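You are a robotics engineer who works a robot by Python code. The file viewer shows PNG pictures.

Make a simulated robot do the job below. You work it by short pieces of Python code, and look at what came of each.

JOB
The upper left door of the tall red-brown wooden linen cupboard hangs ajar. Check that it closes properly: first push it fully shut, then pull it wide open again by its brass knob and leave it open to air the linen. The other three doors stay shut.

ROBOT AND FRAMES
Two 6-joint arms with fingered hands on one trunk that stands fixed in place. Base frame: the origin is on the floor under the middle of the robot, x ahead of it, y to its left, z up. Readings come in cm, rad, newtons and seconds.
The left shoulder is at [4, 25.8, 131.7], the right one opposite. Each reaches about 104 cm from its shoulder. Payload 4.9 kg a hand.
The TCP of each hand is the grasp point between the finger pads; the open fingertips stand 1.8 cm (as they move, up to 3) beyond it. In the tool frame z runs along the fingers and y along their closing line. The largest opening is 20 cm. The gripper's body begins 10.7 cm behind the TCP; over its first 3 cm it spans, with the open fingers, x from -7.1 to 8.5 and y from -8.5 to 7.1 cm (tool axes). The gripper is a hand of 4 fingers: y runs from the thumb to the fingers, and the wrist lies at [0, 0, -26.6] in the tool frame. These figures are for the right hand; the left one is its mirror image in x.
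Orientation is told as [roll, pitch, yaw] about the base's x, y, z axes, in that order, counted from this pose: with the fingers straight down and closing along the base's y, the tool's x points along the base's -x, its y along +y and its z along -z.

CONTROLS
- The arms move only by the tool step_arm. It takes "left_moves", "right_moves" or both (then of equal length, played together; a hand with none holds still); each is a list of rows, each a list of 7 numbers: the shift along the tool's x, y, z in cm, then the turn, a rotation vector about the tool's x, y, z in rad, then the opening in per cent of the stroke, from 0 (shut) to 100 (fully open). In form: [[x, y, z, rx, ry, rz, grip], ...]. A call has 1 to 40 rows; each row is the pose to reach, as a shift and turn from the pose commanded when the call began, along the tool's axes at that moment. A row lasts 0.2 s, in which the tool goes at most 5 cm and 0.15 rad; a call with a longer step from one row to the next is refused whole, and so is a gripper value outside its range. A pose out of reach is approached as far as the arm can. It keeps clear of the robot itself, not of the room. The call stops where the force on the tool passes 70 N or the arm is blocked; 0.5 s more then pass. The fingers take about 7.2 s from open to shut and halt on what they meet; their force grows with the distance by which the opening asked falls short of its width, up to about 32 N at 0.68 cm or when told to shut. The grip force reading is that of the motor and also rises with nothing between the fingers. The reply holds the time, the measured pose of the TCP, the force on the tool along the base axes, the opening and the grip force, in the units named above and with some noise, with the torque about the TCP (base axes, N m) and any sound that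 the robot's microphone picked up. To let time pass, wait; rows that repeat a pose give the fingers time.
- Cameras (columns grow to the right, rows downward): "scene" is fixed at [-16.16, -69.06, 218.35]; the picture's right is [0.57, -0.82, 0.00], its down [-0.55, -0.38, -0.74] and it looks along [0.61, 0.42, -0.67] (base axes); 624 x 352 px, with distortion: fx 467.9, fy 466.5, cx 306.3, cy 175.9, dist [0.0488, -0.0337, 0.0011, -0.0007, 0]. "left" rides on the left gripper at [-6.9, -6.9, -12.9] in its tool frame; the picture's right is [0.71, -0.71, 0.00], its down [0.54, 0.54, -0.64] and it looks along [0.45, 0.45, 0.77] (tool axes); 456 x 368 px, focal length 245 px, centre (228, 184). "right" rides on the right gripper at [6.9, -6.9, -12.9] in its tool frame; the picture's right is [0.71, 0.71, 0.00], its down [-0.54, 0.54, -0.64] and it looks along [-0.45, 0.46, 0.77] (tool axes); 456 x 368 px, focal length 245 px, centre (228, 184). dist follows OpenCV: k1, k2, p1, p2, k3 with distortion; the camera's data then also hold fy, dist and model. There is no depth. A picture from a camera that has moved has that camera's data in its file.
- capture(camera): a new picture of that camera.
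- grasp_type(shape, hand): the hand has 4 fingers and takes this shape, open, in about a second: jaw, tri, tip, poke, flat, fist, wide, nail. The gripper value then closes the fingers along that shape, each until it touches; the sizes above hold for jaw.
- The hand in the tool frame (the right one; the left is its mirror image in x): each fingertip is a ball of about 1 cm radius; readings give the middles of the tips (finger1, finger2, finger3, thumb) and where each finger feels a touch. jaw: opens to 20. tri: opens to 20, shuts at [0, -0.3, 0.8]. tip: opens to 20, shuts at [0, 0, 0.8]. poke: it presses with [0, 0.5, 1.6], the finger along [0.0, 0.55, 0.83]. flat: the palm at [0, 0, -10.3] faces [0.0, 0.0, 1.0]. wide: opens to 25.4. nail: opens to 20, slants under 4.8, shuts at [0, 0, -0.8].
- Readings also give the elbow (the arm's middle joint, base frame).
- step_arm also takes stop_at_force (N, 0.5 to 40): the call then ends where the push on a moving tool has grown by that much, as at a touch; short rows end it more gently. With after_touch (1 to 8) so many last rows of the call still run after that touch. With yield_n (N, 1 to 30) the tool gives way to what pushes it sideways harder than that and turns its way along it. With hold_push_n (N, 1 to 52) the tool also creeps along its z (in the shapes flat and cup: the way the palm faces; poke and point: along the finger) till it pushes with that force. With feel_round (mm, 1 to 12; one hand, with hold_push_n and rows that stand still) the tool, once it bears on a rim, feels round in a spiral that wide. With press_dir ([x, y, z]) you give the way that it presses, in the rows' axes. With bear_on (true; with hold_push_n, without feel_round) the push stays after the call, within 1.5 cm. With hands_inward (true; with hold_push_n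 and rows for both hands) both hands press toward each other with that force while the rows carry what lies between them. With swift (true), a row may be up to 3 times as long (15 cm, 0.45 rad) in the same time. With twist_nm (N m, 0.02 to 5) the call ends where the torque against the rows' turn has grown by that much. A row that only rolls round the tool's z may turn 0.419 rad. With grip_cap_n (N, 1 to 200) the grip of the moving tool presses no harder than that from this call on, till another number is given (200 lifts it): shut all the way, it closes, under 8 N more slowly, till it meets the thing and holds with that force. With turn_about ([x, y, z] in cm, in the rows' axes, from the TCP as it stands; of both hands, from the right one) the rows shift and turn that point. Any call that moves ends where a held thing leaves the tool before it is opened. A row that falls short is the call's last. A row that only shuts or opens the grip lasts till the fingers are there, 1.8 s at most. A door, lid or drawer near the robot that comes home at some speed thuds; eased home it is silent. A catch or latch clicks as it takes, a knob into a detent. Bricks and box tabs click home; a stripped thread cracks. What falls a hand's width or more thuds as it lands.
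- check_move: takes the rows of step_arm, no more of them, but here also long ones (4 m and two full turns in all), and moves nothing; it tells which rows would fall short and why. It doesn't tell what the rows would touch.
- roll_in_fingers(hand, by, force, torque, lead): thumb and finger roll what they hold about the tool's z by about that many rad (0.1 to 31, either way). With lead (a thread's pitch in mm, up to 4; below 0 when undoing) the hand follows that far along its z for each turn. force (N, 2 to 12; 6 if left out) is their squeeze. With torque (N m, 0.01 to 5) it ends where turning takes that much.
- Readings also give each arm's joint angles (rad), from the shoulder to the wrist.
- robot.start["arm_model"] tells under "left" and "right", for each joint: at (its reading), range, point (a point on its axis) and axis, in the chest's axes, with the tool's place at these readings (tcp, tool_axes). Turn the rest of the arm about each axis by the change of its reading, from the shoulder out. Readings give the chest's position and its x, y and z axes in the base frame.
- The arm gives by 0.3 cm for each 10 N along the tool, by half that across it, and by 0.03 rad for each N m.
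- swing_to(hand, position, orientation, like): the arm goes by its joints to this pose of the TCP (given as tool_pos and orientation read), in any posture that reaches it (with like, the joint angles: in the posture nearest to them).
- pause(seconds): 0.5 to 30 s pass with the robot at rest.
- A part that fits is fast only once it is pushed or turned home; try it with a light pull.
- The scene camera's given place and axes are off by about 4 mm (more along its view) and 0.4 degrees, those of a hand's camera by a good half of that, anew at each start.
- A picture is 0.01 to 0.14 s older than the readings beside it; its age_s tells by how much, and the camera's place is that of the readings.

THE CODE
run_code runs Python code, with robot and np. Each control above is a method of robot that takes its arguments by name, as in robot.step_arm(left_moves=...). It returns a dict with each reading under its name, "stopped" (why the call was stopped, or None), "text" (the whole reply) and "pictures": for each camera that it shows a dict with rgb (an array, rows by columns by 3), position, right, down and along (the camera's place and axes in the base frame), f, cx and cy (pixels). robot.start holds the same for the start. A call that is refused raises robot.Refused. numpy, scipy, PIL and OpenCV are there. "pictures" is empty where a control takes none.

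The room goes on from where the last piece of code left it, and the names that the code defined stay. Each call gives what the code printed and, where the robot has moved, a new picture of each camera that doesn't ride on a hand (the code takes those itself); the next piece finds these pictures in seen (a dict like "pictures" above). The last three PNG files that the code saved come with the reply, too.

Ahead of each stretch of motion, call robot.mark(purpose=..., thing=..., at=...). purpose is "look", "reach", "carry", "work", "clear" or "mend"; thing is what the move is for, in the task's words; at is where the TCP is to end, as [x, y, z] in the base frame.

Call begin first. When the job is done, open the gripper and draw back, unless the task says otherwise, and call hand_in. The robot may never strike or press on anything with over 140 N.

Request:
begin()

```text
The code runs in /workdir/runs/start0.
t: 0.0
left_tool_pos: [33.0, 36.32, 124.3]
left_orientation: [0.0, 0.0, 0.0]
left_wrist_force: [-0.7, 1.3, 0.0]
left_wrist_torque: [0.01, -0.02, 0.01]
left_gripper_width: 19.98
left_gripper_force: 0.1
left_shape: jaw
left_fingertips: [[-10.96, 0.01, 0.79], [-0.01, 10.97, 0.86], [11.05, -0.03, 0.84], [-0.04, -10.94, 0.78]]
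left_joint angles: [0.419, 2.073, 0.0, 2.339, -1.534, 1.89, -1.522]
left_elbow: [-0.24, 58.47, 149.7]
right_tool_pos: [35.18, -39.92, 124.29]
right_orientation: [0.0, 0.0, -0.43]
right_wrist_force: [0.1, 1.1, -0.2]
right_wrist_torque: [0.0, 0.0, 0.0]
right_gripper_width: 19.97
right_gripper_force: 0.1
right_shape: jaw
right_fingertips: [[10.9, -0.07, 0.85], [-0.06, 10.89, 0.84], [-10.85, 0.05, 0.74], [0.0, -11.01, 0.77]]
right_joint angles: [0.428, 1.88, 0.0, 2.25, -1.805, 2.133, 1.915]
right_elbow: [2.43, -61.36, 143.32]
chest position: [-0.06, -0.07, 131.71]
chest axes: [[1.0, 0.0, 0.0], [0.0, 1.0, 0.0], [0.0, 0.0, 1.0]]
at 0 s; pictures: scene
```

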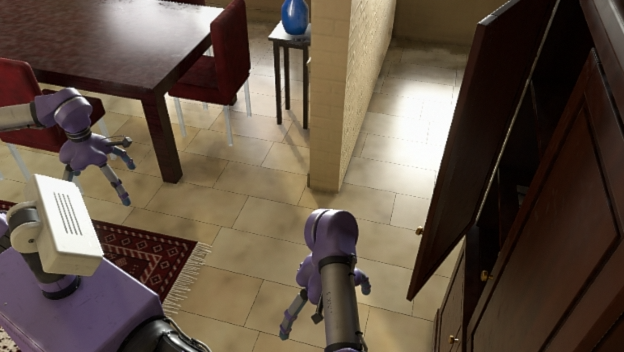

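```python
from PIL import Image
import cv2, json
print(robot.start.keys())
for k,v in robot.start.items():
    if k not in('pictures','text'): print(k,v)
pics={}
for c in ['scene','left','right']:
    r=robot.capture(camera=c)
    p=r['pictures'][c]; pics[c]=p
    print(c,{k:v for k,v in p.items() if k!='rgb'})
    im=Image.fromarray(p['rgb']); s=3 if c=='scene' else 2
    im.resize((im.width*s,im.height*s),Image.LANCZOS).save(c+'.png')
```

```text
dict_keys(['stopped', 'text', 't', 'left_tool_pos', 'left_orientation', 'left_wrist_force', 'left_wrist_torque', 'left_gripper_width', 'left_gripper_force', 'left_shape', 'left_fingertips', 'left_joint angles', 'left_elbow', 'right_tool_pos', 'right_orientation', 'right_wrist_force', 'right_wrist_torque', 'right_gripper_width', 'right_gripper_force', 'right_shape', 'right_fingertips', 'right_joint angles', 'right_elbow', 'chest position', 'chest axes', 'pictures', 'arm_model'])
stopped None
t 0.0
left_tool_pos [33.0, 36.32, 124.3]
left_orientation [0.0, 0.0, 0.0]
left_wrist_force [-0.7, 1.3, 0.0]
left_wrist_torque [0.01, -0.02, 0.01]
left_gripper_width 19.98
left_gripper_force 0.1
left_shape jaw
left_fingertips [[-10.96, 0.01, 0.79], [-0.01, 10.97, 0.86], [11.05, -0.03, 0.84], [-0.04, -10.94, 0.78]]
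left_joint angles [0.419, 2.073, 0.0, 2.339, -1.534, 1.89, -1.522]
left_elbow [-0.24, 58.47, 149.7]
right_tool_pos [35.18, -39.92, 124.29]
right_orientation [0.0, 0.0, -0.43]
right_wrist_force [0.1, 1.1, -0.2]
right_wrist_torque [0.0, 0.0, 0.0]
right_gripper_width 19.97
right_gripper_force 0.1
right_shape jaw
right_fingertips [[10.9, -0.07, 0.85], [-0.06, 10.89, 0.84], [-10.85, 0.05, 0.74], [0.0, -11.01, 0.77]]
right_joint angles [0.428, 1.88, 0.0, 2.25, -1.805, 2.133, 1.915]
right_elbow [2.43, -61.36, 143.32]
chest position [-0.06, -0.07, 131.71]
chest axes [[1.0, 0.0, 0.0], [0.0, 1.0, 0.0], [0.0, 0.0, 1.0]]
arm_model {'left': {'at': [0.41836, 2.07415, 0.0, 2.33909, -1.53414, 1.89089, -1.5221], 'range': [[-1.15192, 2.96706], [-0.40143, 2.56563], [0.0, 0.0], [0.03491, 2.51327], [-2.86234, 2.86234], [-2.86234, 2.86234], [-3.00197, 3.00197]], 'point': [[4.0, 18.16, 0.0], [4.0, 25.81, 0.0], [1.81, 35.62, 4.93], [-0.32, 58.5, 17.78], [11.4, 52.81, 19.56], [32.86, 36.34, 19.18], [32.86, 36.34, 13.68]], 'axis': [[0.0, -1.0, 0.0], [0.9138, 0.0, 0.4062], [0.0, 0.0, 0.0], [0.3559, 0.4824, -0.8004], [-0.7932, 0.6088, 0.0142], [0.0421, 0.8649, 0.5002], [-0.0001, -0.0001, 1.0]], 'slides': [False, False, False, False, False, False, False], 'tcp': [32.86, 36.34, -7.39], 'tool_axes': [[-1.0, 0.0, -0.0001], [0.0, 1.0, 0.0001], [0.0001, 0.0001, -1.0]]}, 'right': {'at': [0.42778, 1.87955, 0.0, 2.24955, -1.80502, 2.13279, 1.91463], 'range': [[-1.15192, 2.96706], [-0.40143, 2.56563], [0.0, 0.0], [0.03491, 2.51327], [-2.86234, 2.86234], [-2.86234, 2.86234], [-3.00197, 3.00197]], 'point': [[4.0, -18.17, 0.0], [4.0, -25.81, 0.0], [2.59, -36.48, 3.09], [2.28, -61.36, 11.68], [13.85, -56.18, 15.14], [35.15, -40.0, 19.18], [35.15, -40.0, 13.68]], 'axis': [[0.0, -1.0, 0.0], [-0.9099, 0.0, -0.4149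], [0.0, 0.0, 0.0], [-0.3953, 0.3039, 0.8669], [0.7874, 0.5981, 0.1494], [0.0748, 0.8627, -0.5001], [0.0, 0.0, -1.0]], 'slides': [False, False, False, False, False, False, False], 'tcp': [35.15, -40.0, -7.39], 'tool_axes': [[-0.9089, 0.4171, 0.0], [0.4171, 0.9089, 0.0], [0.0, 0.0, -1.0]]}}
scene {'position': array([-16.16, -69.06, 218.35]), 'right': array([ 0.5654, -0.8248,  0.    ]), 'down': array([-0.5542, -0.3799, -0.7406]), 'along': array([ 0.6109,  0.4188, -0.6719]), 'f': 467.9, 'cx': 306.3, 'cy': 175.9, 'fy': 466.5, 'dist': array([ 0.0488, -0.0337,  0.0011, -0.0007,  0.    ]), 'model': 'radial', 'age_s': 0.033}
left {'position': array([ 39.66,  29.32, 137.21]), 'right': array([-0.7073, -0.7069,  0.0012]), 'down': array([-0.541 ,  0.5424,  0.6427]), 'along': array([-0.455 ,  0.4539, -0.7661]), 'f': 245.3, 'cx': 228.0, 'cy': 184.0, 'age_s': 0.036}
right {'position': array([ 26.  , -43.4 , 137.33]), 'right': array([-3.482e-01,  9.374e-01,  7.000e-04]), 'down': array([0.7173, 0.266 , 0.644 ]), 'along': array([ 0.6035,  0.2248, -0.765 ]), 'f': 245.3, 'cx': 228.0, 'cy': 184.0, 'age_s': 0.049}
at 0 s; pictures: scene.png, left.png, right.png
```

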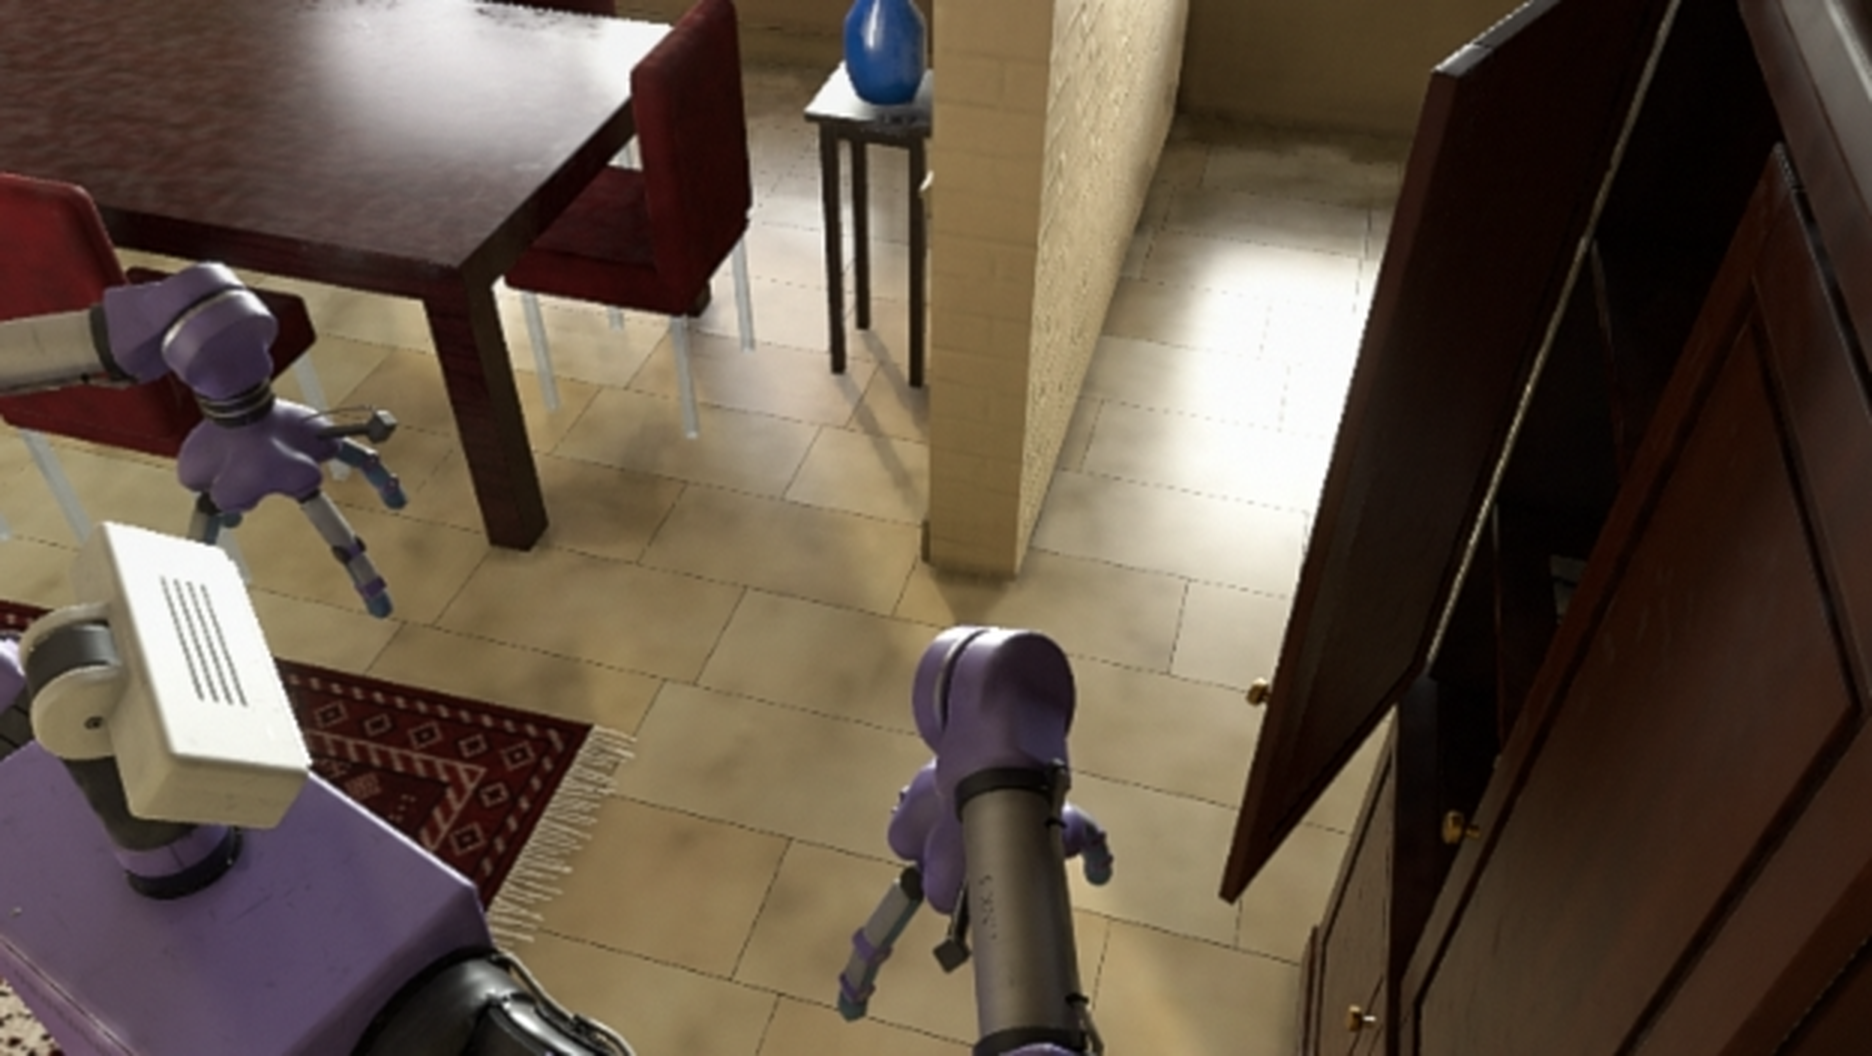

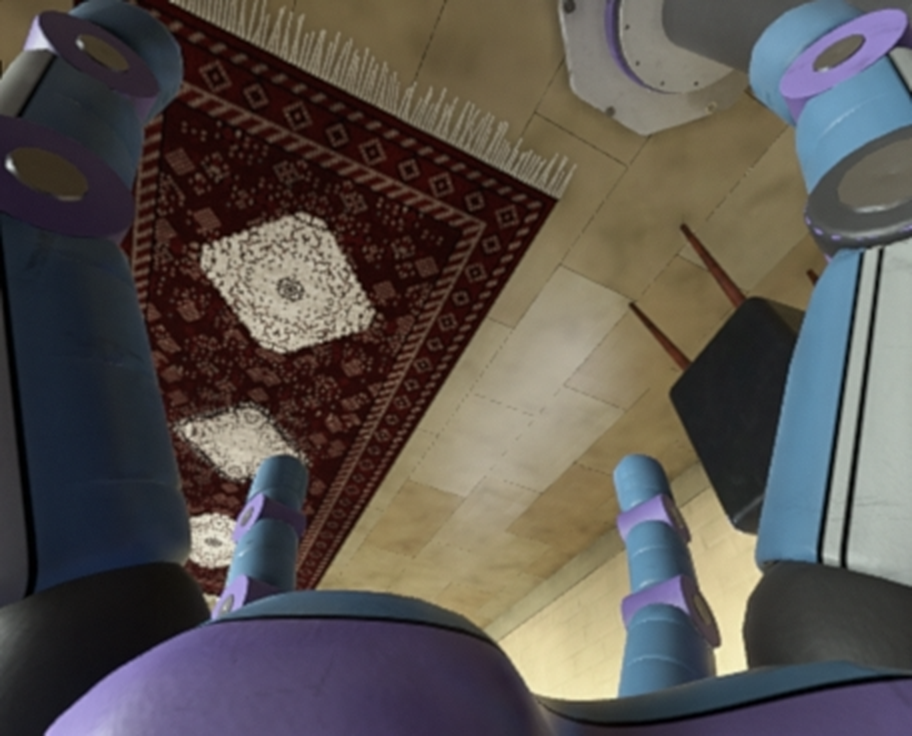

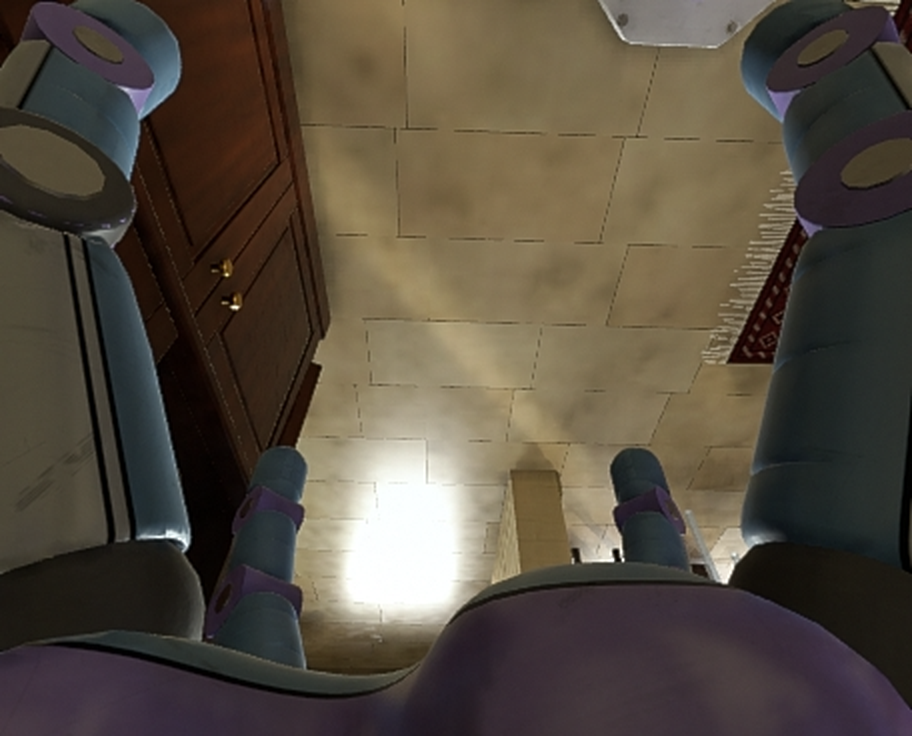

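```python
def crop(p,box,s,name,gamma=0.5,grid=10):
    from PIL import ImageDraw
    a=(255*(p['rgb']/255.)**gamma).astype(np.uint8)
    im=Image.fromarray(a).crop(box); im=im.resize((im.width*s,im.height*s),Image.BICUBIC)
    d=ImageDraw.Draw(im)
    for x in range((box[0]//grid+1)*grid,box[2],grid):
        X=(x-box[0]+.5)*s; d.line([(X,0),(X,8)],fill='yellow'); 
        if x%(2*grid)==0: d.text((X+2,8),str(x),fill='yellow')
    for y in range((box[1]//grid+1)*grid,box[3],grid):
        Y=(y-box[1]+.5)*s; d.line([(0,Y),(8,Y)],fill='yellow'); 
        if y%(2*grid)==0: d.text((10,Y-4),str(y),fill='yellow')
    im.save(name)
def avg(c,n=6):
    ps=[robot.capture(camera=c)['pictures'][c] for i in range(n)]
    p=dict(ps[-1]); p['rgb']=np.mean([q['rgb'].astype(float) for q in ps],0); return p
S0=avg('scene'); R0=avg('right')
crop(S0,(390,176,560,352),6,'a.png')
crop(S0,(430,0,624,180),6,'b.png')
crop(R0,(40,0,200,270),4,'c.png')
```

```text
at 0 s; pictures: a.png, b.png, c.png
```

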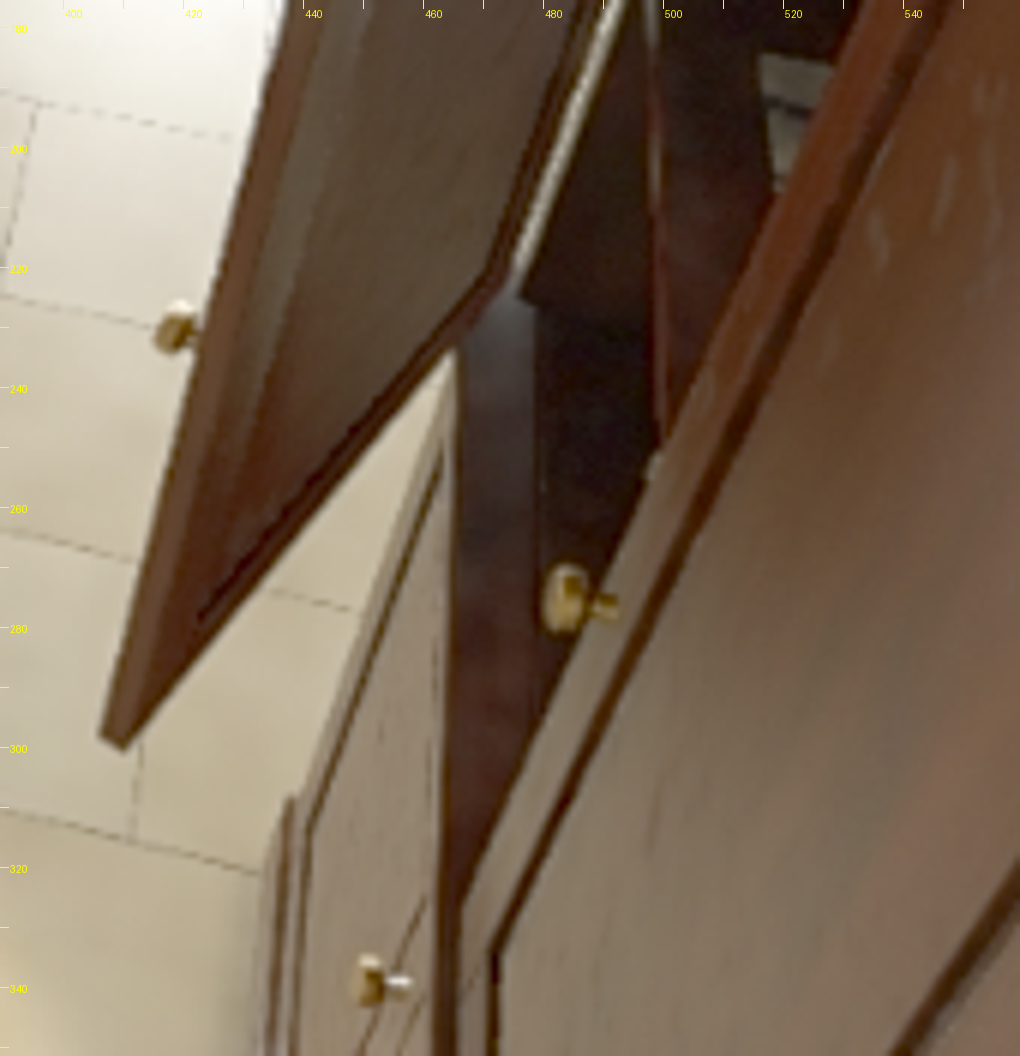

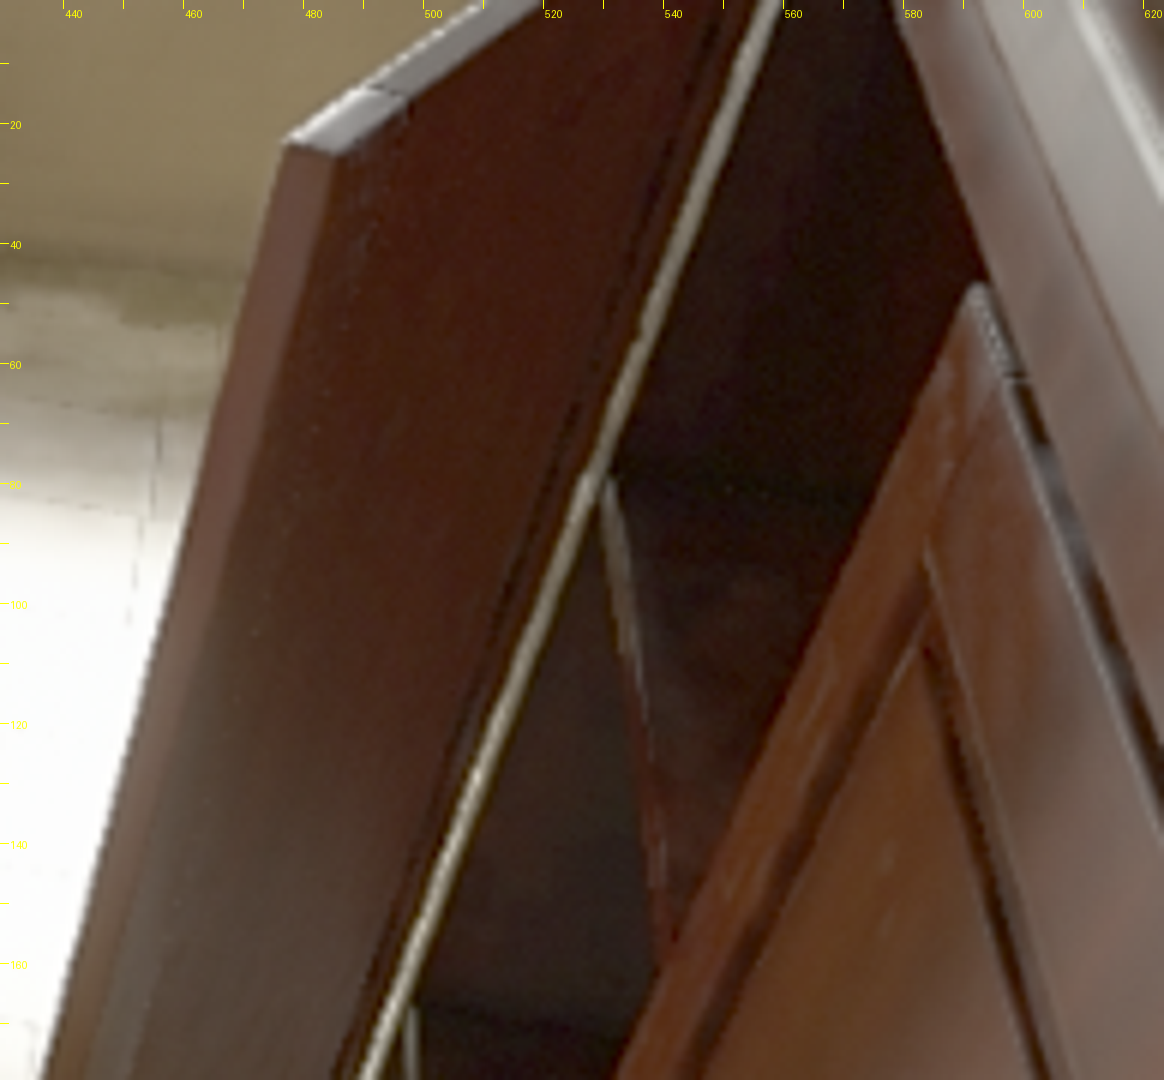

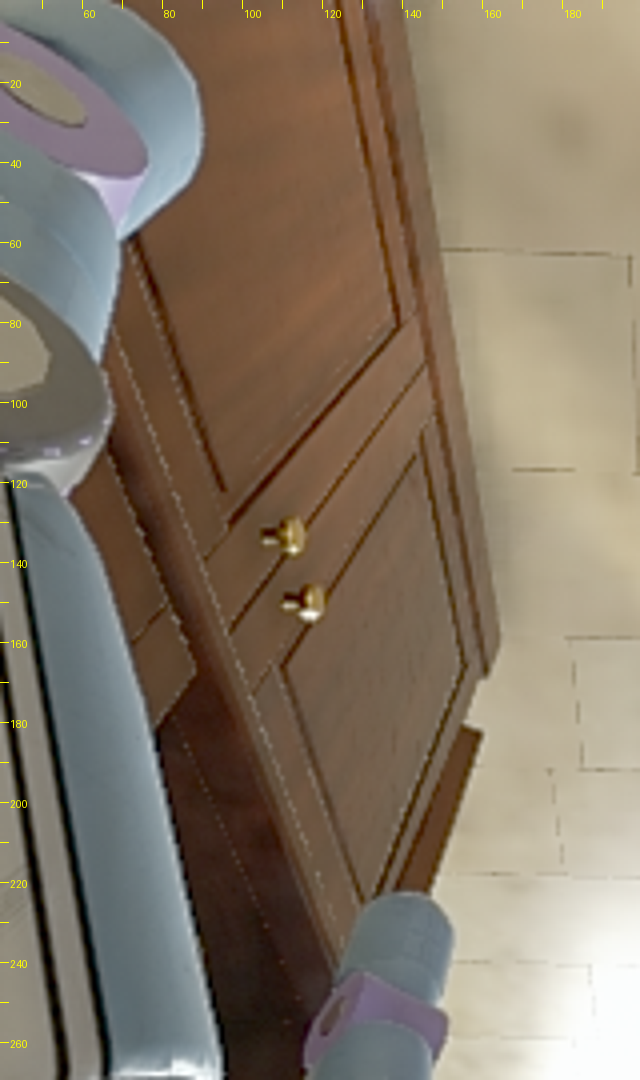

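```python
np.set_printoptions(precision=3,suppress=True)
def ray(p,u,v):
    K=np.array([[p['f'],0,p['cx']],[0,p.get('fy',p['f']),p['cy']],[0,0,1.]])
    d=np.array(p.get('dist',np.zeros(5)),float)
    x,y=cv2.undistortPoints(np.array([[[u,v]]],float),K,d)[0,0]
    r=p['along']+x*p['right']+y*p['down']; return np.array(p['position'],float),r/np.linalg.norm(r)
def proj(p,P):
    K=np.array([[p['f'],0,p['cx']],[0,p.get('fy',p['f']),p['cy']],[0,0,1.]])
    d=np.array(p.get('dist',np.zeros(5)),float)
    Q=(np.atleast_2d(P)-p['position'])@np.array([p['right'],p['down'],p['along']]).T
    return cv2.projectPoints(Q.astype(float),np.zeros(3),np.zeros(3),K,d)[0][:,0]
def tri(*rs):
    A=np.zeros((3,3));b=np.zeros(3)
    for o,r in rs:
        M=np.eye(3)-np.outer(r,r);A+=M;b+=M@o
    P=np.linalg.solve(A,b)
    return P,[round(float(np.linalg.norm(np.cross(P-o,r))),2) for o,r in rs]
def atz(rr,z):
    o,r=rr; return o+r*(z-o[2])/r[2]
print('lowknobL',tri(ray(S0,451,338.5),ray(R0,117.2,150)))
print('lowknobR?',tri(ray(S0,451,338.5),ray(R0,112.2,133.5)))
print('door bottom outer',tri(ray(S0,406,298),ray(R0,160,182.5)))
print('door bottom inner',tri(ray(S0,410,300.5),ray(R0,155,180.3)))
print('UR door bottom',tri(ray(S0,466,326),ray(R0,88,167)))
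print('floor line',atz(ray(R0,140.5,0),0),atz(ray(R0,164.5,160),0))
for z in (85,90,95):
    print(z,'hinge bottom',atz(ray(S0,473,223),z),'free inner',atz(ray(S0,410,300.5),z),'rail',atz(ray(S0,465.5,235),z),atz(ray(S0,461.5,350),z))
```

```text
lowknobL (array([ 81.823, -63.298,  65.145]), [0.03, 0.03])
lowknobR? (array([ 75.515, -63.877,  70.172]), [2.6, 2.6])
door bottom outer (array([ 76.934, -46.058,  81.066]), [0.04, 0.04])
door bottom inner (array([ 76.928, -47.581,  80.79 ]), [0.11, 0.11])
UR door bottom (array([ 78.454, -66.259,  80.954]), [0.07, 0.07])
floor line [ 46.865 -77.405   0.   ] [129.381 -50.677   0.   ]
85 hinge bottom [118.897 -53.251  85.   ] free inner [ 74.187 -48.164  85.   ] rail [111.511 -53.052  85.   ] [ 67.359 -67.985  85.   ]
90 hinge bottom [113.833 -53.843  90.   ] free inner [ 70.799 -48.947  90.   ] rail [106.724 -53.652  90.   ] [ 64.227 -68.026  90.   ]
95 hinge bottom [108.769 -54.436  95.   ] free inner [ 67.412 -49.731  95.   ] rail [101.937 -54.252  95.   ] [ 61.096 -68.066  95.   ]
at 0 s; pictures: none, as the robot has not moved
```

```python
from scipy.spatial.transform import Rotation as Rot
from scipy.optimize import least_squares
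def atplane(rr,P0,n):
    o,r=rr; return o+r*((P0-o)@n)/(r@n)
def dirv(deg): return np.array([np.cos(np.radians(deg)),np.sin(np.radians(deg)),0])
u0=dirv(18.3); n0=dirv(108.3); C=np.array([78.454,-66.259,81.])
for nm,P in [('lowknobL',np.array([81.823,-63.298,65.145])),('lowknobR',atz(ray(R0,112.2,133.5),65.145)),('stem base L',atz(ray(R0,109.8,150),65.145)),('stem base R',atz(ray(R0,104.5,133.7),65.145)),('face R',atz(ray(R0,115.5,133.5),65.145)),('hinge',atz(ray(S0,473,223),81))]:
    print(nm,P,(P-C)@u0,(P-C)@n0)
for nm,uv,off in [('URknob',(484,275),1.9),('URknob',(484,275),2.4),('UR stem base',(492,276.5),0),('UR top',(591,47),0)]:
    P=atplane(ray(S0,*uv),C+off*n0,n0); print(nm,P,(P-C)@u0)
D=np.array([76.934,-46.058,81.066]); n1=dirv(83); u1=dirv(-7)
for off in (1.8,2.3,2.8):
    P=atplane(ray(S0,418.6,230),D+off*n1,n1); print('ULknob',P,(P-D)@u1)
print('top',atplane(ray(S0,476.5,23.5),D,n1))
crop(S0,(470,260,505,290),24,'a.png',grid=5)
crop(S0,(402,215,437,245),24,'b.png',grid=5)
crop(R0,(95,122,130,162),24,'c.png',grid=5)
AM=robot.start['arm_model']['right']; CH=np.array([0,0,131.7])
idx=[0,1,3,4,5,6]
def fk(q,full=False):
    R=np.eye(3);t=np.zeros(3);pts=[]
    for i in range(7):
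        p=np.array(AM['point'][i]);pts.append(R@p+t+CH)
        if i==2: continue
        a=np.array(AM['axis'][i]);a/=np.linalg.norm(a)
        Ri=Rot.from_rotvec(a*(q[i]-AM['at'][i])).as_matrix()
        t=t+R@(p-Ri@p);R=R@Ri
    P=R@np.array(AM['tcp'])+t+CH; T=R@np.array(AM['tool_axes']).T
    return (P,T,pts) if full else (P,T)
def ik(P,T,q0):
    lo=np.array([AM['range'][i][0] for i in idx]);hi=np.array([AM['range'][i][1] for i in idx])
    def f(x):
        q=np.zeros(7);q[idx]=x;p,t=fk(q)
        return np.r_[p-P,30*Rot.from_matrix(t@T.T).as_rotvec()]
    s=least_squares(f,np.clip(np.array(q0)[idx],lo+1e-4,hi-1e-4),bounds=(lo,hi))
    q=np.zeros(7);q[idx]=s.x;return q,np.linalg.norm(s.fun)
T00=np.diag([-1.,1,-1])
def o2T(o): return Rot.from_euler('xyz',o).as_matrix()@T00
def T2o(T): return Rot.from_matrix(T@T00.T).as_euler('xyz')
print(fk(robot.start['right_joint angles']),o2T(robot.start['right_orientation']))
```

```text
lowknobL [ 81.823 -63.298  65.145] 4.1283460962950596 1.7534082551434893
lowknobR [ 75.86  -65.306  65.145] -2.1637664276503217 1.7197546722518224
stem base L [ 82.75  -65.679  65.145] 4.260558831068841 -0.7983506056104559
stem base R [ 76.814 -67.667  65.145] -1.9994056291649038 -0.822117314655868
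face R [ 75.484 -64.292  65.145] -2.202550900672128 2.800161023666169
hinge [122.948 -52.776  81.   ] 46.4772419453116 -1.170159912104045
URknob [ 74.778 -65.474 111.917] -3.2434957218383733
URknob [ 72.97  -65.545 114.033] -4.9824483331867375
UR stem base [ 74.949 -67.418 112.588] -3.691196551759527
UR top [ 76.905 -66.771 178.687] -1.6320071932144746
ULknob [ 78.466 -44.433 113.282] 1.3220845279670548
ULknob [ 79.781 -44.09  111.822] 2.5856951752583486
ULknob [ 81.096 -43.748 110.361] 3.849305822549655
top [ 77.301 -46.103 177.778]
(array([ 35.133, -39.999, 124.314]), array([[-0.909,  0.417, -0.   ],
       [ 0.417,  0.909, -0.001],
       [-0.   , -0.001, -1.   ]])) [[-0.909  0.417  0.   ]
 [ 0.417  0.909  0.   ]
 [ 0.     0.    -1.   ]]
at 0 s; pictures: a.png, b.png, c.png
```

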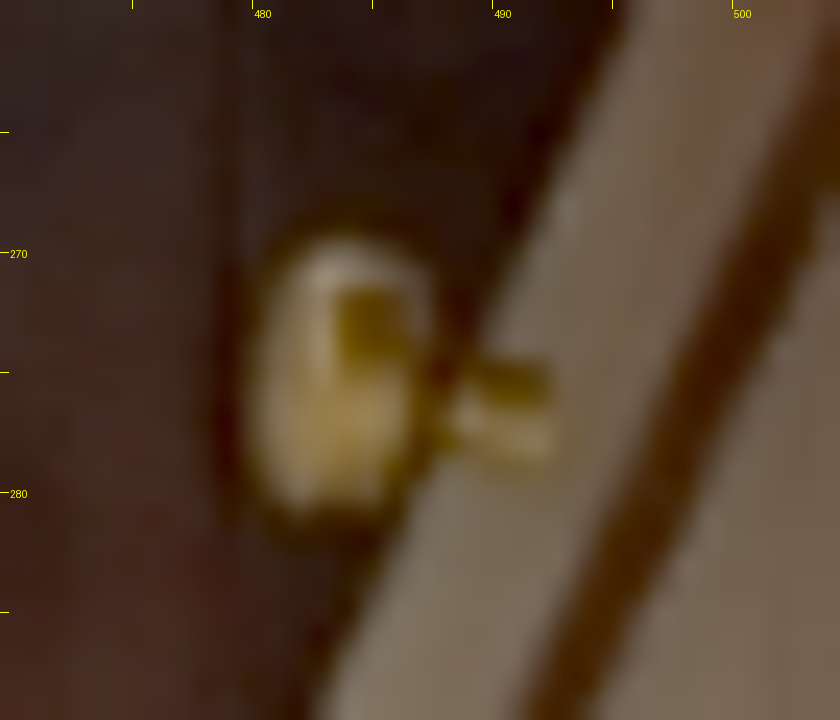

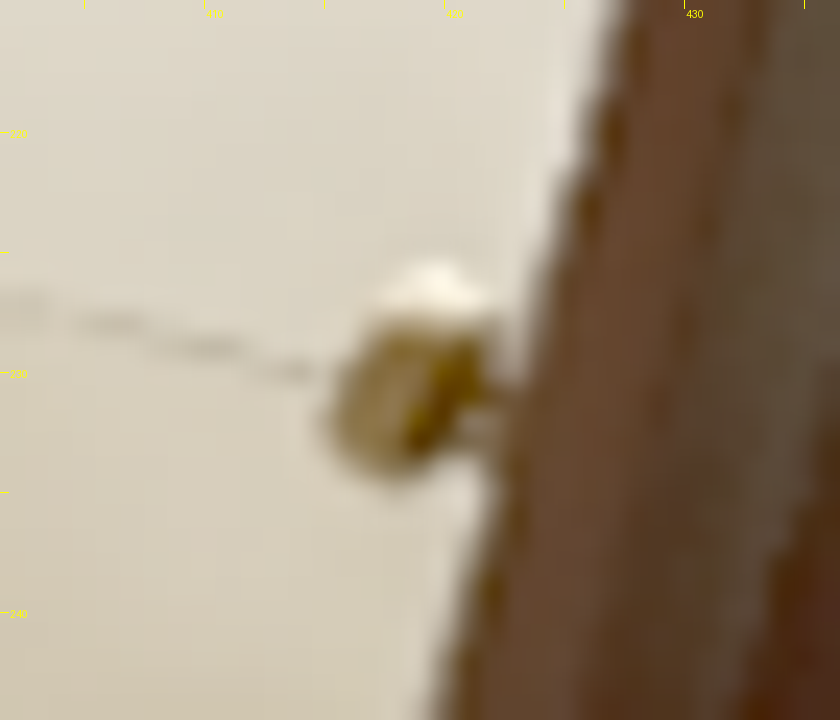

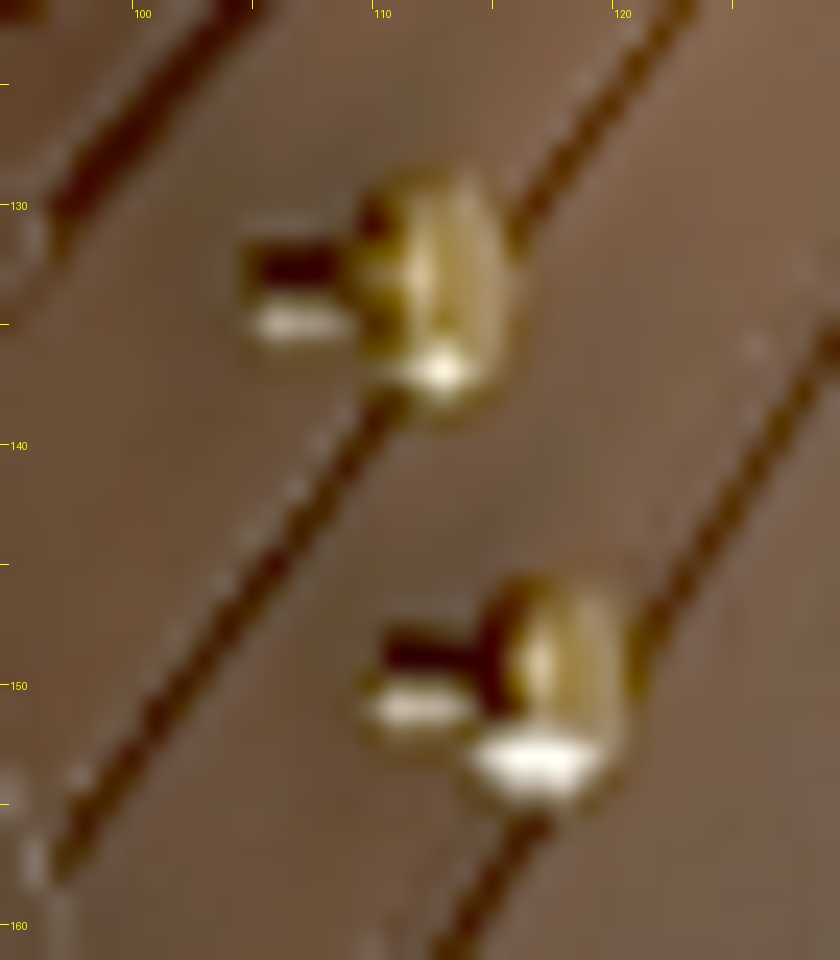

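```python
H=np.array([122.8,-52.0,111.2]); Wd=46.0
def dframe(th):  # e: hinge->free edge, n: outward normal
    return dirv(198.3-th),dirv(108.3-th)
def knob(th,a=3.0,h=2.5):
    e,n=dframe(th); return H+e*(Wd-a)+n*h
def handT(yaw,pitch=0,up=1):
    z=dirv(yaw)*np.cos(np.radians(pitch))+np.array([0,0,-np.sin(np.radians(pitch))])
    x=dirv(yaw+90)*up; y=np.cross(z,x); return np.array([x,y,z]).T
q0=np.array(robot.start['right_joint angles'])
print(knob(0),knob(25.7))
rng=np.random.default_rng(0)
for up in (1,-1):
    print('up',up,'turn',np.linalg.norm(Rot.from_matrix(handT(-55,0,up)@o2T(robot.start['right_orientation']).T).as_rotvec()))
    sols=[]
    for k in range(25):
        s=q0.copy(); s[4:]=rng.uniform(-2.8,2.8,3); s[0]=rng.uniform(0,2); s[1]=rng.uniform(0,2)
        T=handT(-55,5,up);q,e=ik(knob(0)-0.8*T[:,2],T,s)
        if e<0.01 and not any(np.abs(q-x).max()<0.02 for x in sols): sols.append(q)
    for q in sols:
        print(' sol',q,fk(q,1)[2][3])
    q=min(sols,key=lambda x:np.abs(x-q0).sum())
    for th,yaw in [(25,-55),(10,-60),(0,-65),(20,-55),(40,-48),(60,-38),(70,-30),(75,-25)]:
        T=handT(yaw,8,up);q,e=ik(knob(th)-0.8*T[:,2],T,q); print(th,yaw,q,round(e,2),fk(q,1)[2][3])
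```

```text
[ 81.19  -63.128 111.2  ] [ 80.48  -43.983 111.2  ]
up 1 turn 2.423006037175712
 sol [ 0.604  0.292  0.     1.274 -0.662 -1.112  1.407] [ 27.003 -36.545 104.154]
 sol [ 0.604  0.292  0.     1.274  1.877  1.113 -2.338] [ 27.003 -36.546 104.154]
25 -55 [ 0.576 -0.074  0.     1.401 -0.876 -1.292  1.384] 0.0 [ 27.02  -23.037 102.279]
10 -60 [ 0.62   0.129  0.     1.324 -0.723 -1.32   1.442] 0.0 [ 28.163 -30.604 103.481]
0 -65 [ 0.738  0.222  0.     1.109 -0.722 -1.303  1.538] 0.0 [ 30.908 -34.018 106.966]
20 -55 [ 0.562  0.005  0.     1.426 -0.794 -1.282  1.363] 0.0 [ 26.66  -25.981 101.872]
40 -48 [ 0.61  -0.244  0.     1.317 -1.035 -1.196  1.368] 0.0 [ 27.434 -16.811 103.897]
60 -38 [ 0.834 -0.332  0.     0.908 -1.171 -1.085  1.506] 0.0 [ 32.342 -13.654 110.437]
70 -30 [ 1.045 -0.315  0.     0.542 -1.247 -0.945  1.634] 0.0 [ 36.338 -14.243 116.746]
75 -25 [ 1.254 -0.293  0.     0.17  -1.384 -0.829  1.831] 0.5 [ 38.969 -15.038 123.681]
up -1 turn 1.820650908060096
 sol [0.604 0.292 0.    1.274 1.877 1.113 0.804] [ 27.003 -36.546 104.154]
 sol [ 0.604  0.292  0.     1.274 -0.662 -1.112 -1.735] [ 27.003 -36.545 104.154]
25 -55 [ 0.576 -0.074  0.     1.401  1.544  1.292  0.662] 0.0 [ 27.019 -23.037 102.279]
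10 -60 [0.62  0.129 0.    1.324 1.678 1.32  0.701] 0.0 [ 28.163 -30.604 103.48 ]
0 -65 [0.738 0.222 0.    1.109 1.691 1.303 0.809] 0.0 [ 30.908 -34.018 106.966]
20 -55 [0.562 0.005 0.    1.427 1.633 1.283 0.648] 0.0 [ 26.659 -25.981 101.872]
40 -48 [ 0.61  -0.244  0.     1.317  1.45   1.197  0.71 ] 0.0 [ 27.434 -16.81  103.896]
60 -38 [ 0.834 -0.332  0.     0.909  1.385  1.085  0.92 ] 0.0 [ 32.342 -13.653 110.437]
70 -30 [ 1.045 -0.315  0.     0.542  1.395  0.945  1.133] 0.0 [ 36.338 -14.242 116.746]
75 -25 [ 1.254 -0.293  0.     0.17   1.325  0.829  1.397] 0.5 [ 38.969 -15.037 123.681]
at 0 s; pictures: none, as the robot has not moved
```

```python
Ppre=np.array([69,-35.5,113.])
for up,seed in ((1,[0.6,0,0,1.4,-0.8,-1.2,1.4]),(-1,[0.6,0,0,1.4,1.5,1.2,0.7])):
    T=handT(-42,8,up);q,e=ik(Ppre,T,seed);print(up,q,e,T2o(T))
    for s in np.linspace(0,1,11):
        P,TT,pts=fk(q0+(q-q0)*s,1)
        a=fk(q0)[0];d=(Ppre-a)/np.linalg.norm(Ppre-a)
        print(round(s,1),P,TT[:,2],'elbow',pts[3],'dev',np.linalg.norm(np.cross(P-a,d)).round(1),'front',((P-C)@n0).round(1),((pts[3]-C)@n0).round(1))
```

```text
1 [ 0.208 -0.318  0.     1.957 -0.863 -1.063  0.923] 5.429514950171846e-14 [ 1.431  0.    -2.304]
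0.0 [ 35.133 -39.999 124.314] [-0.    -0.001 -1.   ] elbow [  2.271 -61.355 143.394] dev 0.0 front 38.5 28.6
0.1 [ 42.441 -33.899 122.673] [ 0.191  0.29  -0.938] elbow [  5.697 -62.976 136.06 ] dev 5.2 front 42.0 26.0
0.2 [ 48.73  -27.048 124.149] [ 0.343  0.582 -0.737] elbow [  8.858 -62.809 128.435] dev 12.0 front 46.6 25.1
0.3 [ 53.903 -21.622 128.501] [ 0.455  0.789 -0.413] elbow [ 11.602 -60.862 120.896] dev 19.0 front 50.1 26.1
0.4 [ 58.202 -19.352 134.341] [ 0.54   0.842 -0.025] elbow [ 13.81  -57.229 113.818] dev 24.7 front 50.9 28.9
0.5 [ 61.964 -20.891 139.534] [0.613 0.713 0.339] elbow [ 15.407 -52.085 107.561] dev 28.2 front 48.3 33.3
0.6 [ 65.371 -25.55  141.905] [0.685 0.43  0.587] elbow [ 16.361 -45.677 102.448] dev 28.7 front 42.8 39.0
0.7 [ 68.286 -31.507 139.989] [0.753 0.064 0.655] elbow [ 16.684 -38.313  98.746] dev 25.9 front 36.2 45.9
0.8 [ 70.254 -36.399 133.579] [ 0.798 -0.293  0.526] elbow [ 16.427 -30.348  96.655] dev 19.9 front 30.9 53.6
0.9 [ 70.664 -38.114 123.846] [ 0.8   -0.552  0.236] elbow [ 15.677 -22.165  96.295] dev 11.1 front 29.2 61.6
1.0 [ 69.  -35.5 113. ] [ 0.736 -0.663 -0.139] elbow [ 14.547 -14.156  97.698] dev 0.0 front 32.2 69.5
-1 [ 0.208 -0.318  0.     1.958  1.707  1.063  0.351] 1.2114816505284407e-12 [-1.431  0.     0.838]
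0.0 [ 35.133 -39.999 124.314] [-0.    -0.001 -1.   ] elbow [  2.271 -61.355 143.394] dev 0.0 front 38.5 28.6
0.1 [ 33.137 -29.575 124.279] [-0.159  0.453 -0.877] elbow [  5.697 -62.976 136.06 ] dev 10.6 front 49.1 26.0
0.2 [ 30.484 -22.018 129.522] [-0.344  0.771 -0.535] elbow [  8.858 -62.809 128.435] dev 18.9 front 57.1 25.1
0.3 [ 28.559 -19.618 137.918] [-0.499  0.864 -0.059] elbow [ 11.602 -60.862 120.896] dev 24.1 front 59.9 26.1
0.4 [ 28.702 -23.032 146.277] [-0.571  0.703  0.424] elbow [ 13.81  -57.229 113.818] dev 26.3 front 56.7 28.9
0.5 [ 31.747 -30.955 151.344] [-0.524  0.335  0.783] elbow [ 15.407 -52.085 107.561] dev 26.7 front 48.2 33.3
0.6 [ 37.729 -40.46  150.899] [-0.355 -0.131  0.926] elbow [ 16.361 -45.677 102.448] dev 26.0 front 37.3 39.0
0.7 [ 45.846 -47.921 144.561] [-0.092 -0.554  0.828] elbow [ 16.683 -38.313  98.746] dev 24.1 front 27.6 45.9
0.8 [ 54.719 -50.235 133.975] [ 0.214 -0.813  0.541] elbow [ 16.426 -30.348  96.655] dev 19.6 front 22.7 53.6
0.9 [ 62.831 -45.893 122.273] [ 0.505 -0.845  0.177] elbow [ 15.677 -22.164  96.294] dev 11.5 front 24.2 61.6
1.0 [ 69.  -35.5 113. ] [ 0.736 -0.663 -0.139] elbow [ 14.547 -14.156  97.698] dev 0.0 front 32.2 69.5
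at 0 s; pictures: none, as the robot has not moved
```

```python
res=[]
a=fk(q0)[0]
import itertools
for x,y,z,yaw,pit in itertools.product((60,66),(-22,-28,-33),(116,122),(-5,-15,-30),(10,25,40)):
    Pt=np.array([x,y,z],float);T=handT(yaw,pit,1);q,e=ik(Pt,T,[0.3,0,0,1.9,-0.8,-1.0,1.0])
    if e>0.01 or q[1]<-0.33: continue
    Ps=np.array([fk(q0+(q-q0)*s)[0] for s in np.linspace(0,1,15)])
    d=(Pt-a)/np.linalg.norm(Pt-a)
    dev=np.linalg.norm(np.cross(Ps-a,d),axis=1).max()
    L=np.linalg.norm(np.diff(Ps,axis=0),axis=1).sum()+np.linalg.norm(Pt-np.array([76,-39,112]))
    res.append((round(L,1),round(dev,1),x,y,z,yaw,pit,q))
res.sort(key=lambda r:r[0])
for r in res[:25]:print(r)
```

```text
(np.float64(96.9), np.float64(28.6), 60, -33, 116, -5, 10, array([-0.128,  0.599,  0.   ,  2.453,  0.255, -1.137,  0.954]))
(np.float64(98.2), np.float64(29.5), 66, -33, 116, -5, 10, array([ 0.045,  0.369,  0.   ,  2.289,  0.301, -1.118,  0.679]))
(np.float64(101.1), np.float64(28.8), 60, -33, 122, -5, 10, array([ 0.02 ,  0.712,  0.   ,  2.496,  0.443, -1.334,  1.059]))
(np.float64(102.2), np.float64(30.5), 66, -33, 116, -15, 10, array([ 0.081,  0.029,  0.   ,  2.276,  0.02 , -1.167,  0.562]))
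(np.float64(104.1), np.float64(30.1), 66, -33, 122, -5, 10, array([ 0.178,  0.407,  0.   ,  2.327,  0.433, -1.316,  0.737]))
(np.float64(105.3), np.float64(29.4), 66, -28, 116, -5, 10, array([ 0.063, -0.007,  0.   ,  2.298,  0.202, -1.134,  0.377]))
(np.float64(106.0), np.float64(30.9), 60, -33, 116, -15, 10, array([-0.068,  0.046,  0.   ,  2.442,  0.029, -1.193,  0.582]))
(np.float64(106.2), np.float64(29.4), 66, -28, 116, -15, 10, array([ 0.068, -0.326,  0.   ,  2.268, -0.14 , -1.044,  0.266]))
(np.float64(108.0), np.float64(29.6), 60, -28, 116, -5, 10, array([-0.088, -0.011,  0.   ,  2.463,  0.209, -1.15 ,  0.376]))
(np.float64(108.8), np.float64(31.1), 66, -33, 122, -15, 10, array([ 0.215,  0.032,  0.   ,  2.314,  0.12 , -1.37 ,  0.575]))
(np.float64(109.2), np.float64(32.7), 60, -33, 116, -5, 25, array([ 0.094,  0.598,  0.   ,  2.44 ,  0.717, -1.637,  1.002]))
(np.float64(110.9), np.float64(33.7), 66, -33, 116, -5, 25, array([ 0.239,  0.364,  0.   ,  2.268,  0.642, -1.634,  0.78 ]))
(np.float64(111.3), np.float64(30.0), 66, -28, 122, -5, 10, array([ 0.199, -0.008,  0.   ,  2.337,  0.282, -1.348,  0.429]))
(np.float64(112.2), np.float64(31.5), 60, -33, 122, -15, 10, array([ 0.089,  0.053,  0.   ,  2.485,  0.149, -1.431,  0.604]))
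(np.float64(113.8), np.float64(30.0), 60, -28, 122, -5, 10, array([ 0.072, -0.013,  0.   ,  2.507,  0.302, -1.4  ,  0.438]))
(np.float64(114.5), np.float64(33.3), 60, -33, 122, -5, 25, array([ 0.274,  0.615,  0.   ,  2.448,  0.906, -1.858,  1.092]))
(np.float64(114.6), np.float64(34.5), 66, -33, 116, -15, 25, array([ 0.27 ,  0.065,  0.   ,  2.256,  0.323, -1.703,  0.712]))
(np.float64(115.2), np.float64(34.4), 66, -33, 116, -30, 25, array([ 0.307, -0.283,  0.   ,  2.176, -0.21 , -1.594,  0.651]))
(np.float64(116.8), np.float64(34.4), 66, -33, 122, -5, 25, array([ 0.392,  0.37 ,  0.   ,  2.275,  0.775, -1.84 ,  0.86 ]))
(np.float64(117.6), np.float64(34.6), 60, -33, 116, -15, 25, array([ 0.148,  0.103,  0.   ,  2.431,  0.375, -1.781,  0.77 ]))
(np.float64(117.7), np.float64(33.6), 66, -28, 116, -5, 25, array([ 0.256,  0.006,  0.   ,  2.278,  0.433, -1.681,  0.564]))
(np.float64(118.6), np.float64(33.5), 66, -28, 116, -15, 25, array([ 0.261, -0.276,  0.   ,  2.251,  0.053, -1.598,  0.463]))
(np.float64(119.9), np.float64(33.6), 60, -28, 116, -5, 25, array([ 0.134,  0.01 ,  0.   ,  2.452,  0.465, -1.75 ,  0.594]))
(np.float64(120.7), np.float64(35.1), 66, -33, 122, -15, 25, array([ 0.42 ,  0.066,  0.   ,  2.263,  0.43 , -1.912,  0.772]))
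(np.float64(121.5), np.float64(34.8), 66, -33, 122, -30, 25, array([ 0.449, -0.287,  0.   ,  2.182, -0.151, -1.765,  0.656]))
at 0 s; pictures: none, as the robot has not moved
```

```python
from scipy.optimize import minimize
Ppre=np.array([69,-37.,113.]);Tpre=handT(-40,8,1)
qg,e=ik(Ppre,Tpre,[0.6,0,0,1.4,-0.8,-1.2,1.4]);print(qg,e)
def pathcost(qs,n=8,show=False):
    Q=np.vstack([np.linspace(qs[i],qs[i+1],n,endpoint=False) for i in range(len(qs)-1)]+[qs[-1]])
    F=[fk(q,1) for q in Q];Ps=np.array([f[0] for f in F])
    L=np.linalg.norm(np.diff(Ps,axis=0),axis=1).sum()
    A=sum(np.arccos(np.clip((np.trace(F[i][1].T@F[i+1][1])-1)/2,-1,1)) for i in range(len(F)-1))
    J=np.linalg.norm(np.diff(Q,axis=0),axis=1).sum()
    if show:
        for q,f in zip(Q,F):print(f[0],f[1][:,2],f[2][3],q)
        print(L,A,J)
    return L+10*A+8*J
def full(x):
    q=np.zeros(7);q[idx]=x;return q
s=minimize(lambda x:pathcost([q0,full(x),qg],5),((q0+qg)/2)[idx],method='L-BFGS-B',bounds=[(AM['range'][i][0]+.1,AM['range'][i][1]-.1) for i in idx],options=dict(maxiter=40))
qv=full(s.x);print(qv);pathcost([q0,qv,qg],6,True)
cmdP=np.array(robot.start['right_tool_pos']);cmdT=o2T(robot.start['right_orientation'])
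def rows_from(poses,P0,T0):
    return [list(map(float,np.r_[T0.T@(P-P0),Rot.from_matrix(T0.T@T).as_rotvec(),g])) for P,T,g in poses]
print(robot.check_move(right_moves=rows_from([(Ppre,Tpre,100)],cmdP,cmdT))['text'])
```

```text
[ 0.199 -0.238  0.     1.986 -0.745 -1.08   0.897] 4.2973434657293906e-14
[-0.176  1.91   0.     1.729 -0.843  0.902  1.68 ]
[ 35.133 -39.999 124.314] [-0.    -0.001 -1.   ] [  2.271 -61.355 143.394] [ 0.428  1.88   0.     2.25  -1.805  2.133  1.915]
[ 38.774 -38.965 122.877] [ 0.017  0.143 -0.99 ] [  3.399 -61.298 143.675] [ 0.327  1.885  0.     2.163 -1.645  1.928  1.876]
[ 42.772 -38.156 121.574] [ 0.06   0.283 -0.957] [  4.567 -61.241 143.846] [ 0.227  1.89   0.     2.076 -1.484  1.723  1.837]
[ 47.178 -37.955 120.417] [ 0.132  0.404 -0.905] [  5.763 -61.182 143.902] [ 0.126  1.895  0.     1.99  -1.324  1.518  1.797]
[ 51.947 -38.755 119.324] [ 0.234  0.491 -0.839] [  6.977 -61.123 143.838] [ 0.025  1.9    0.     1.903 -1.164  1.312  1.758]
[ 56.899 -40.896 118.153] [ 0.361  0.529 -0.768] [  8.195 -61.063 143.651] [-0.076  1.905  0.     1.816 -1.003  1.107  1.719]
[ 61.708 -44.607 116.768] [ 0.501  0.509 -0.7  ] [  9.407 -61.002 143.34 ] [-0.176  1.91   0.     1.729 -0.843  0.902  1.68 ]
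[ 66.537 -43.978 116.236] [ 0.752  0.542 -0.376] [  7.179 -63.118 130.622] [-0.114  1.552  0.     1.772 -0.827  0.572  1.549]
[ 70.263 -43.667 117.181] [ 0.912  0.409 -0.037] [  6.573 -60.504 117.812] [-0.051  1.194  0.     1.815 -0.81   0.241  1.419]
[ 72.322 -43.909 118.123] [0.969 0.134 0.208] [  7.564 -53.49  106.714] [ 0.011  0.836  0.     1.858 -0.794 -0.089  1.288]
[ 72.631 -43.84  117.749] [ 0.94  -0.202  0.276] [  9.717 -42.967  98.895] [ 0.074  0.478  0.     1.901 -0.778 -0.419  1.158]
[ 71.446 -41.963 115.73 ] [ 0.859 -0.492  0.145] [ 12.288 -30.267  95.442] [ 0.136  0.12   0.     1.944 -0.761 -0.75   1.027]
[ 69. -37. 113.] [ 0.759 -0.637 -0.139] [ 14.383 -17.003  96.803] [ 0.199 -0.238  0.     1.986 -0.745 -1.08   0.897]
50.291580100586685 3.173956944884919 4.831612496401908
right hand would fall short: row 1 (row 1: the arm can't take that pose from this posture; short by 33.1 cm and 2.042 rad; no clear posture reaches the last pose from here; it does with the tool turned by [0.14, 0.122, 0.192] rad about the base axes)
right fingertips at the last pose, as now bent (base frame): [[76.6, -29.2, 112.9], [70.7, -38.6, 123.7], [62.6, -45.9, 112.9], [68.4, -36.6, 102.0]]
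at 0 s; pictures: scene
```

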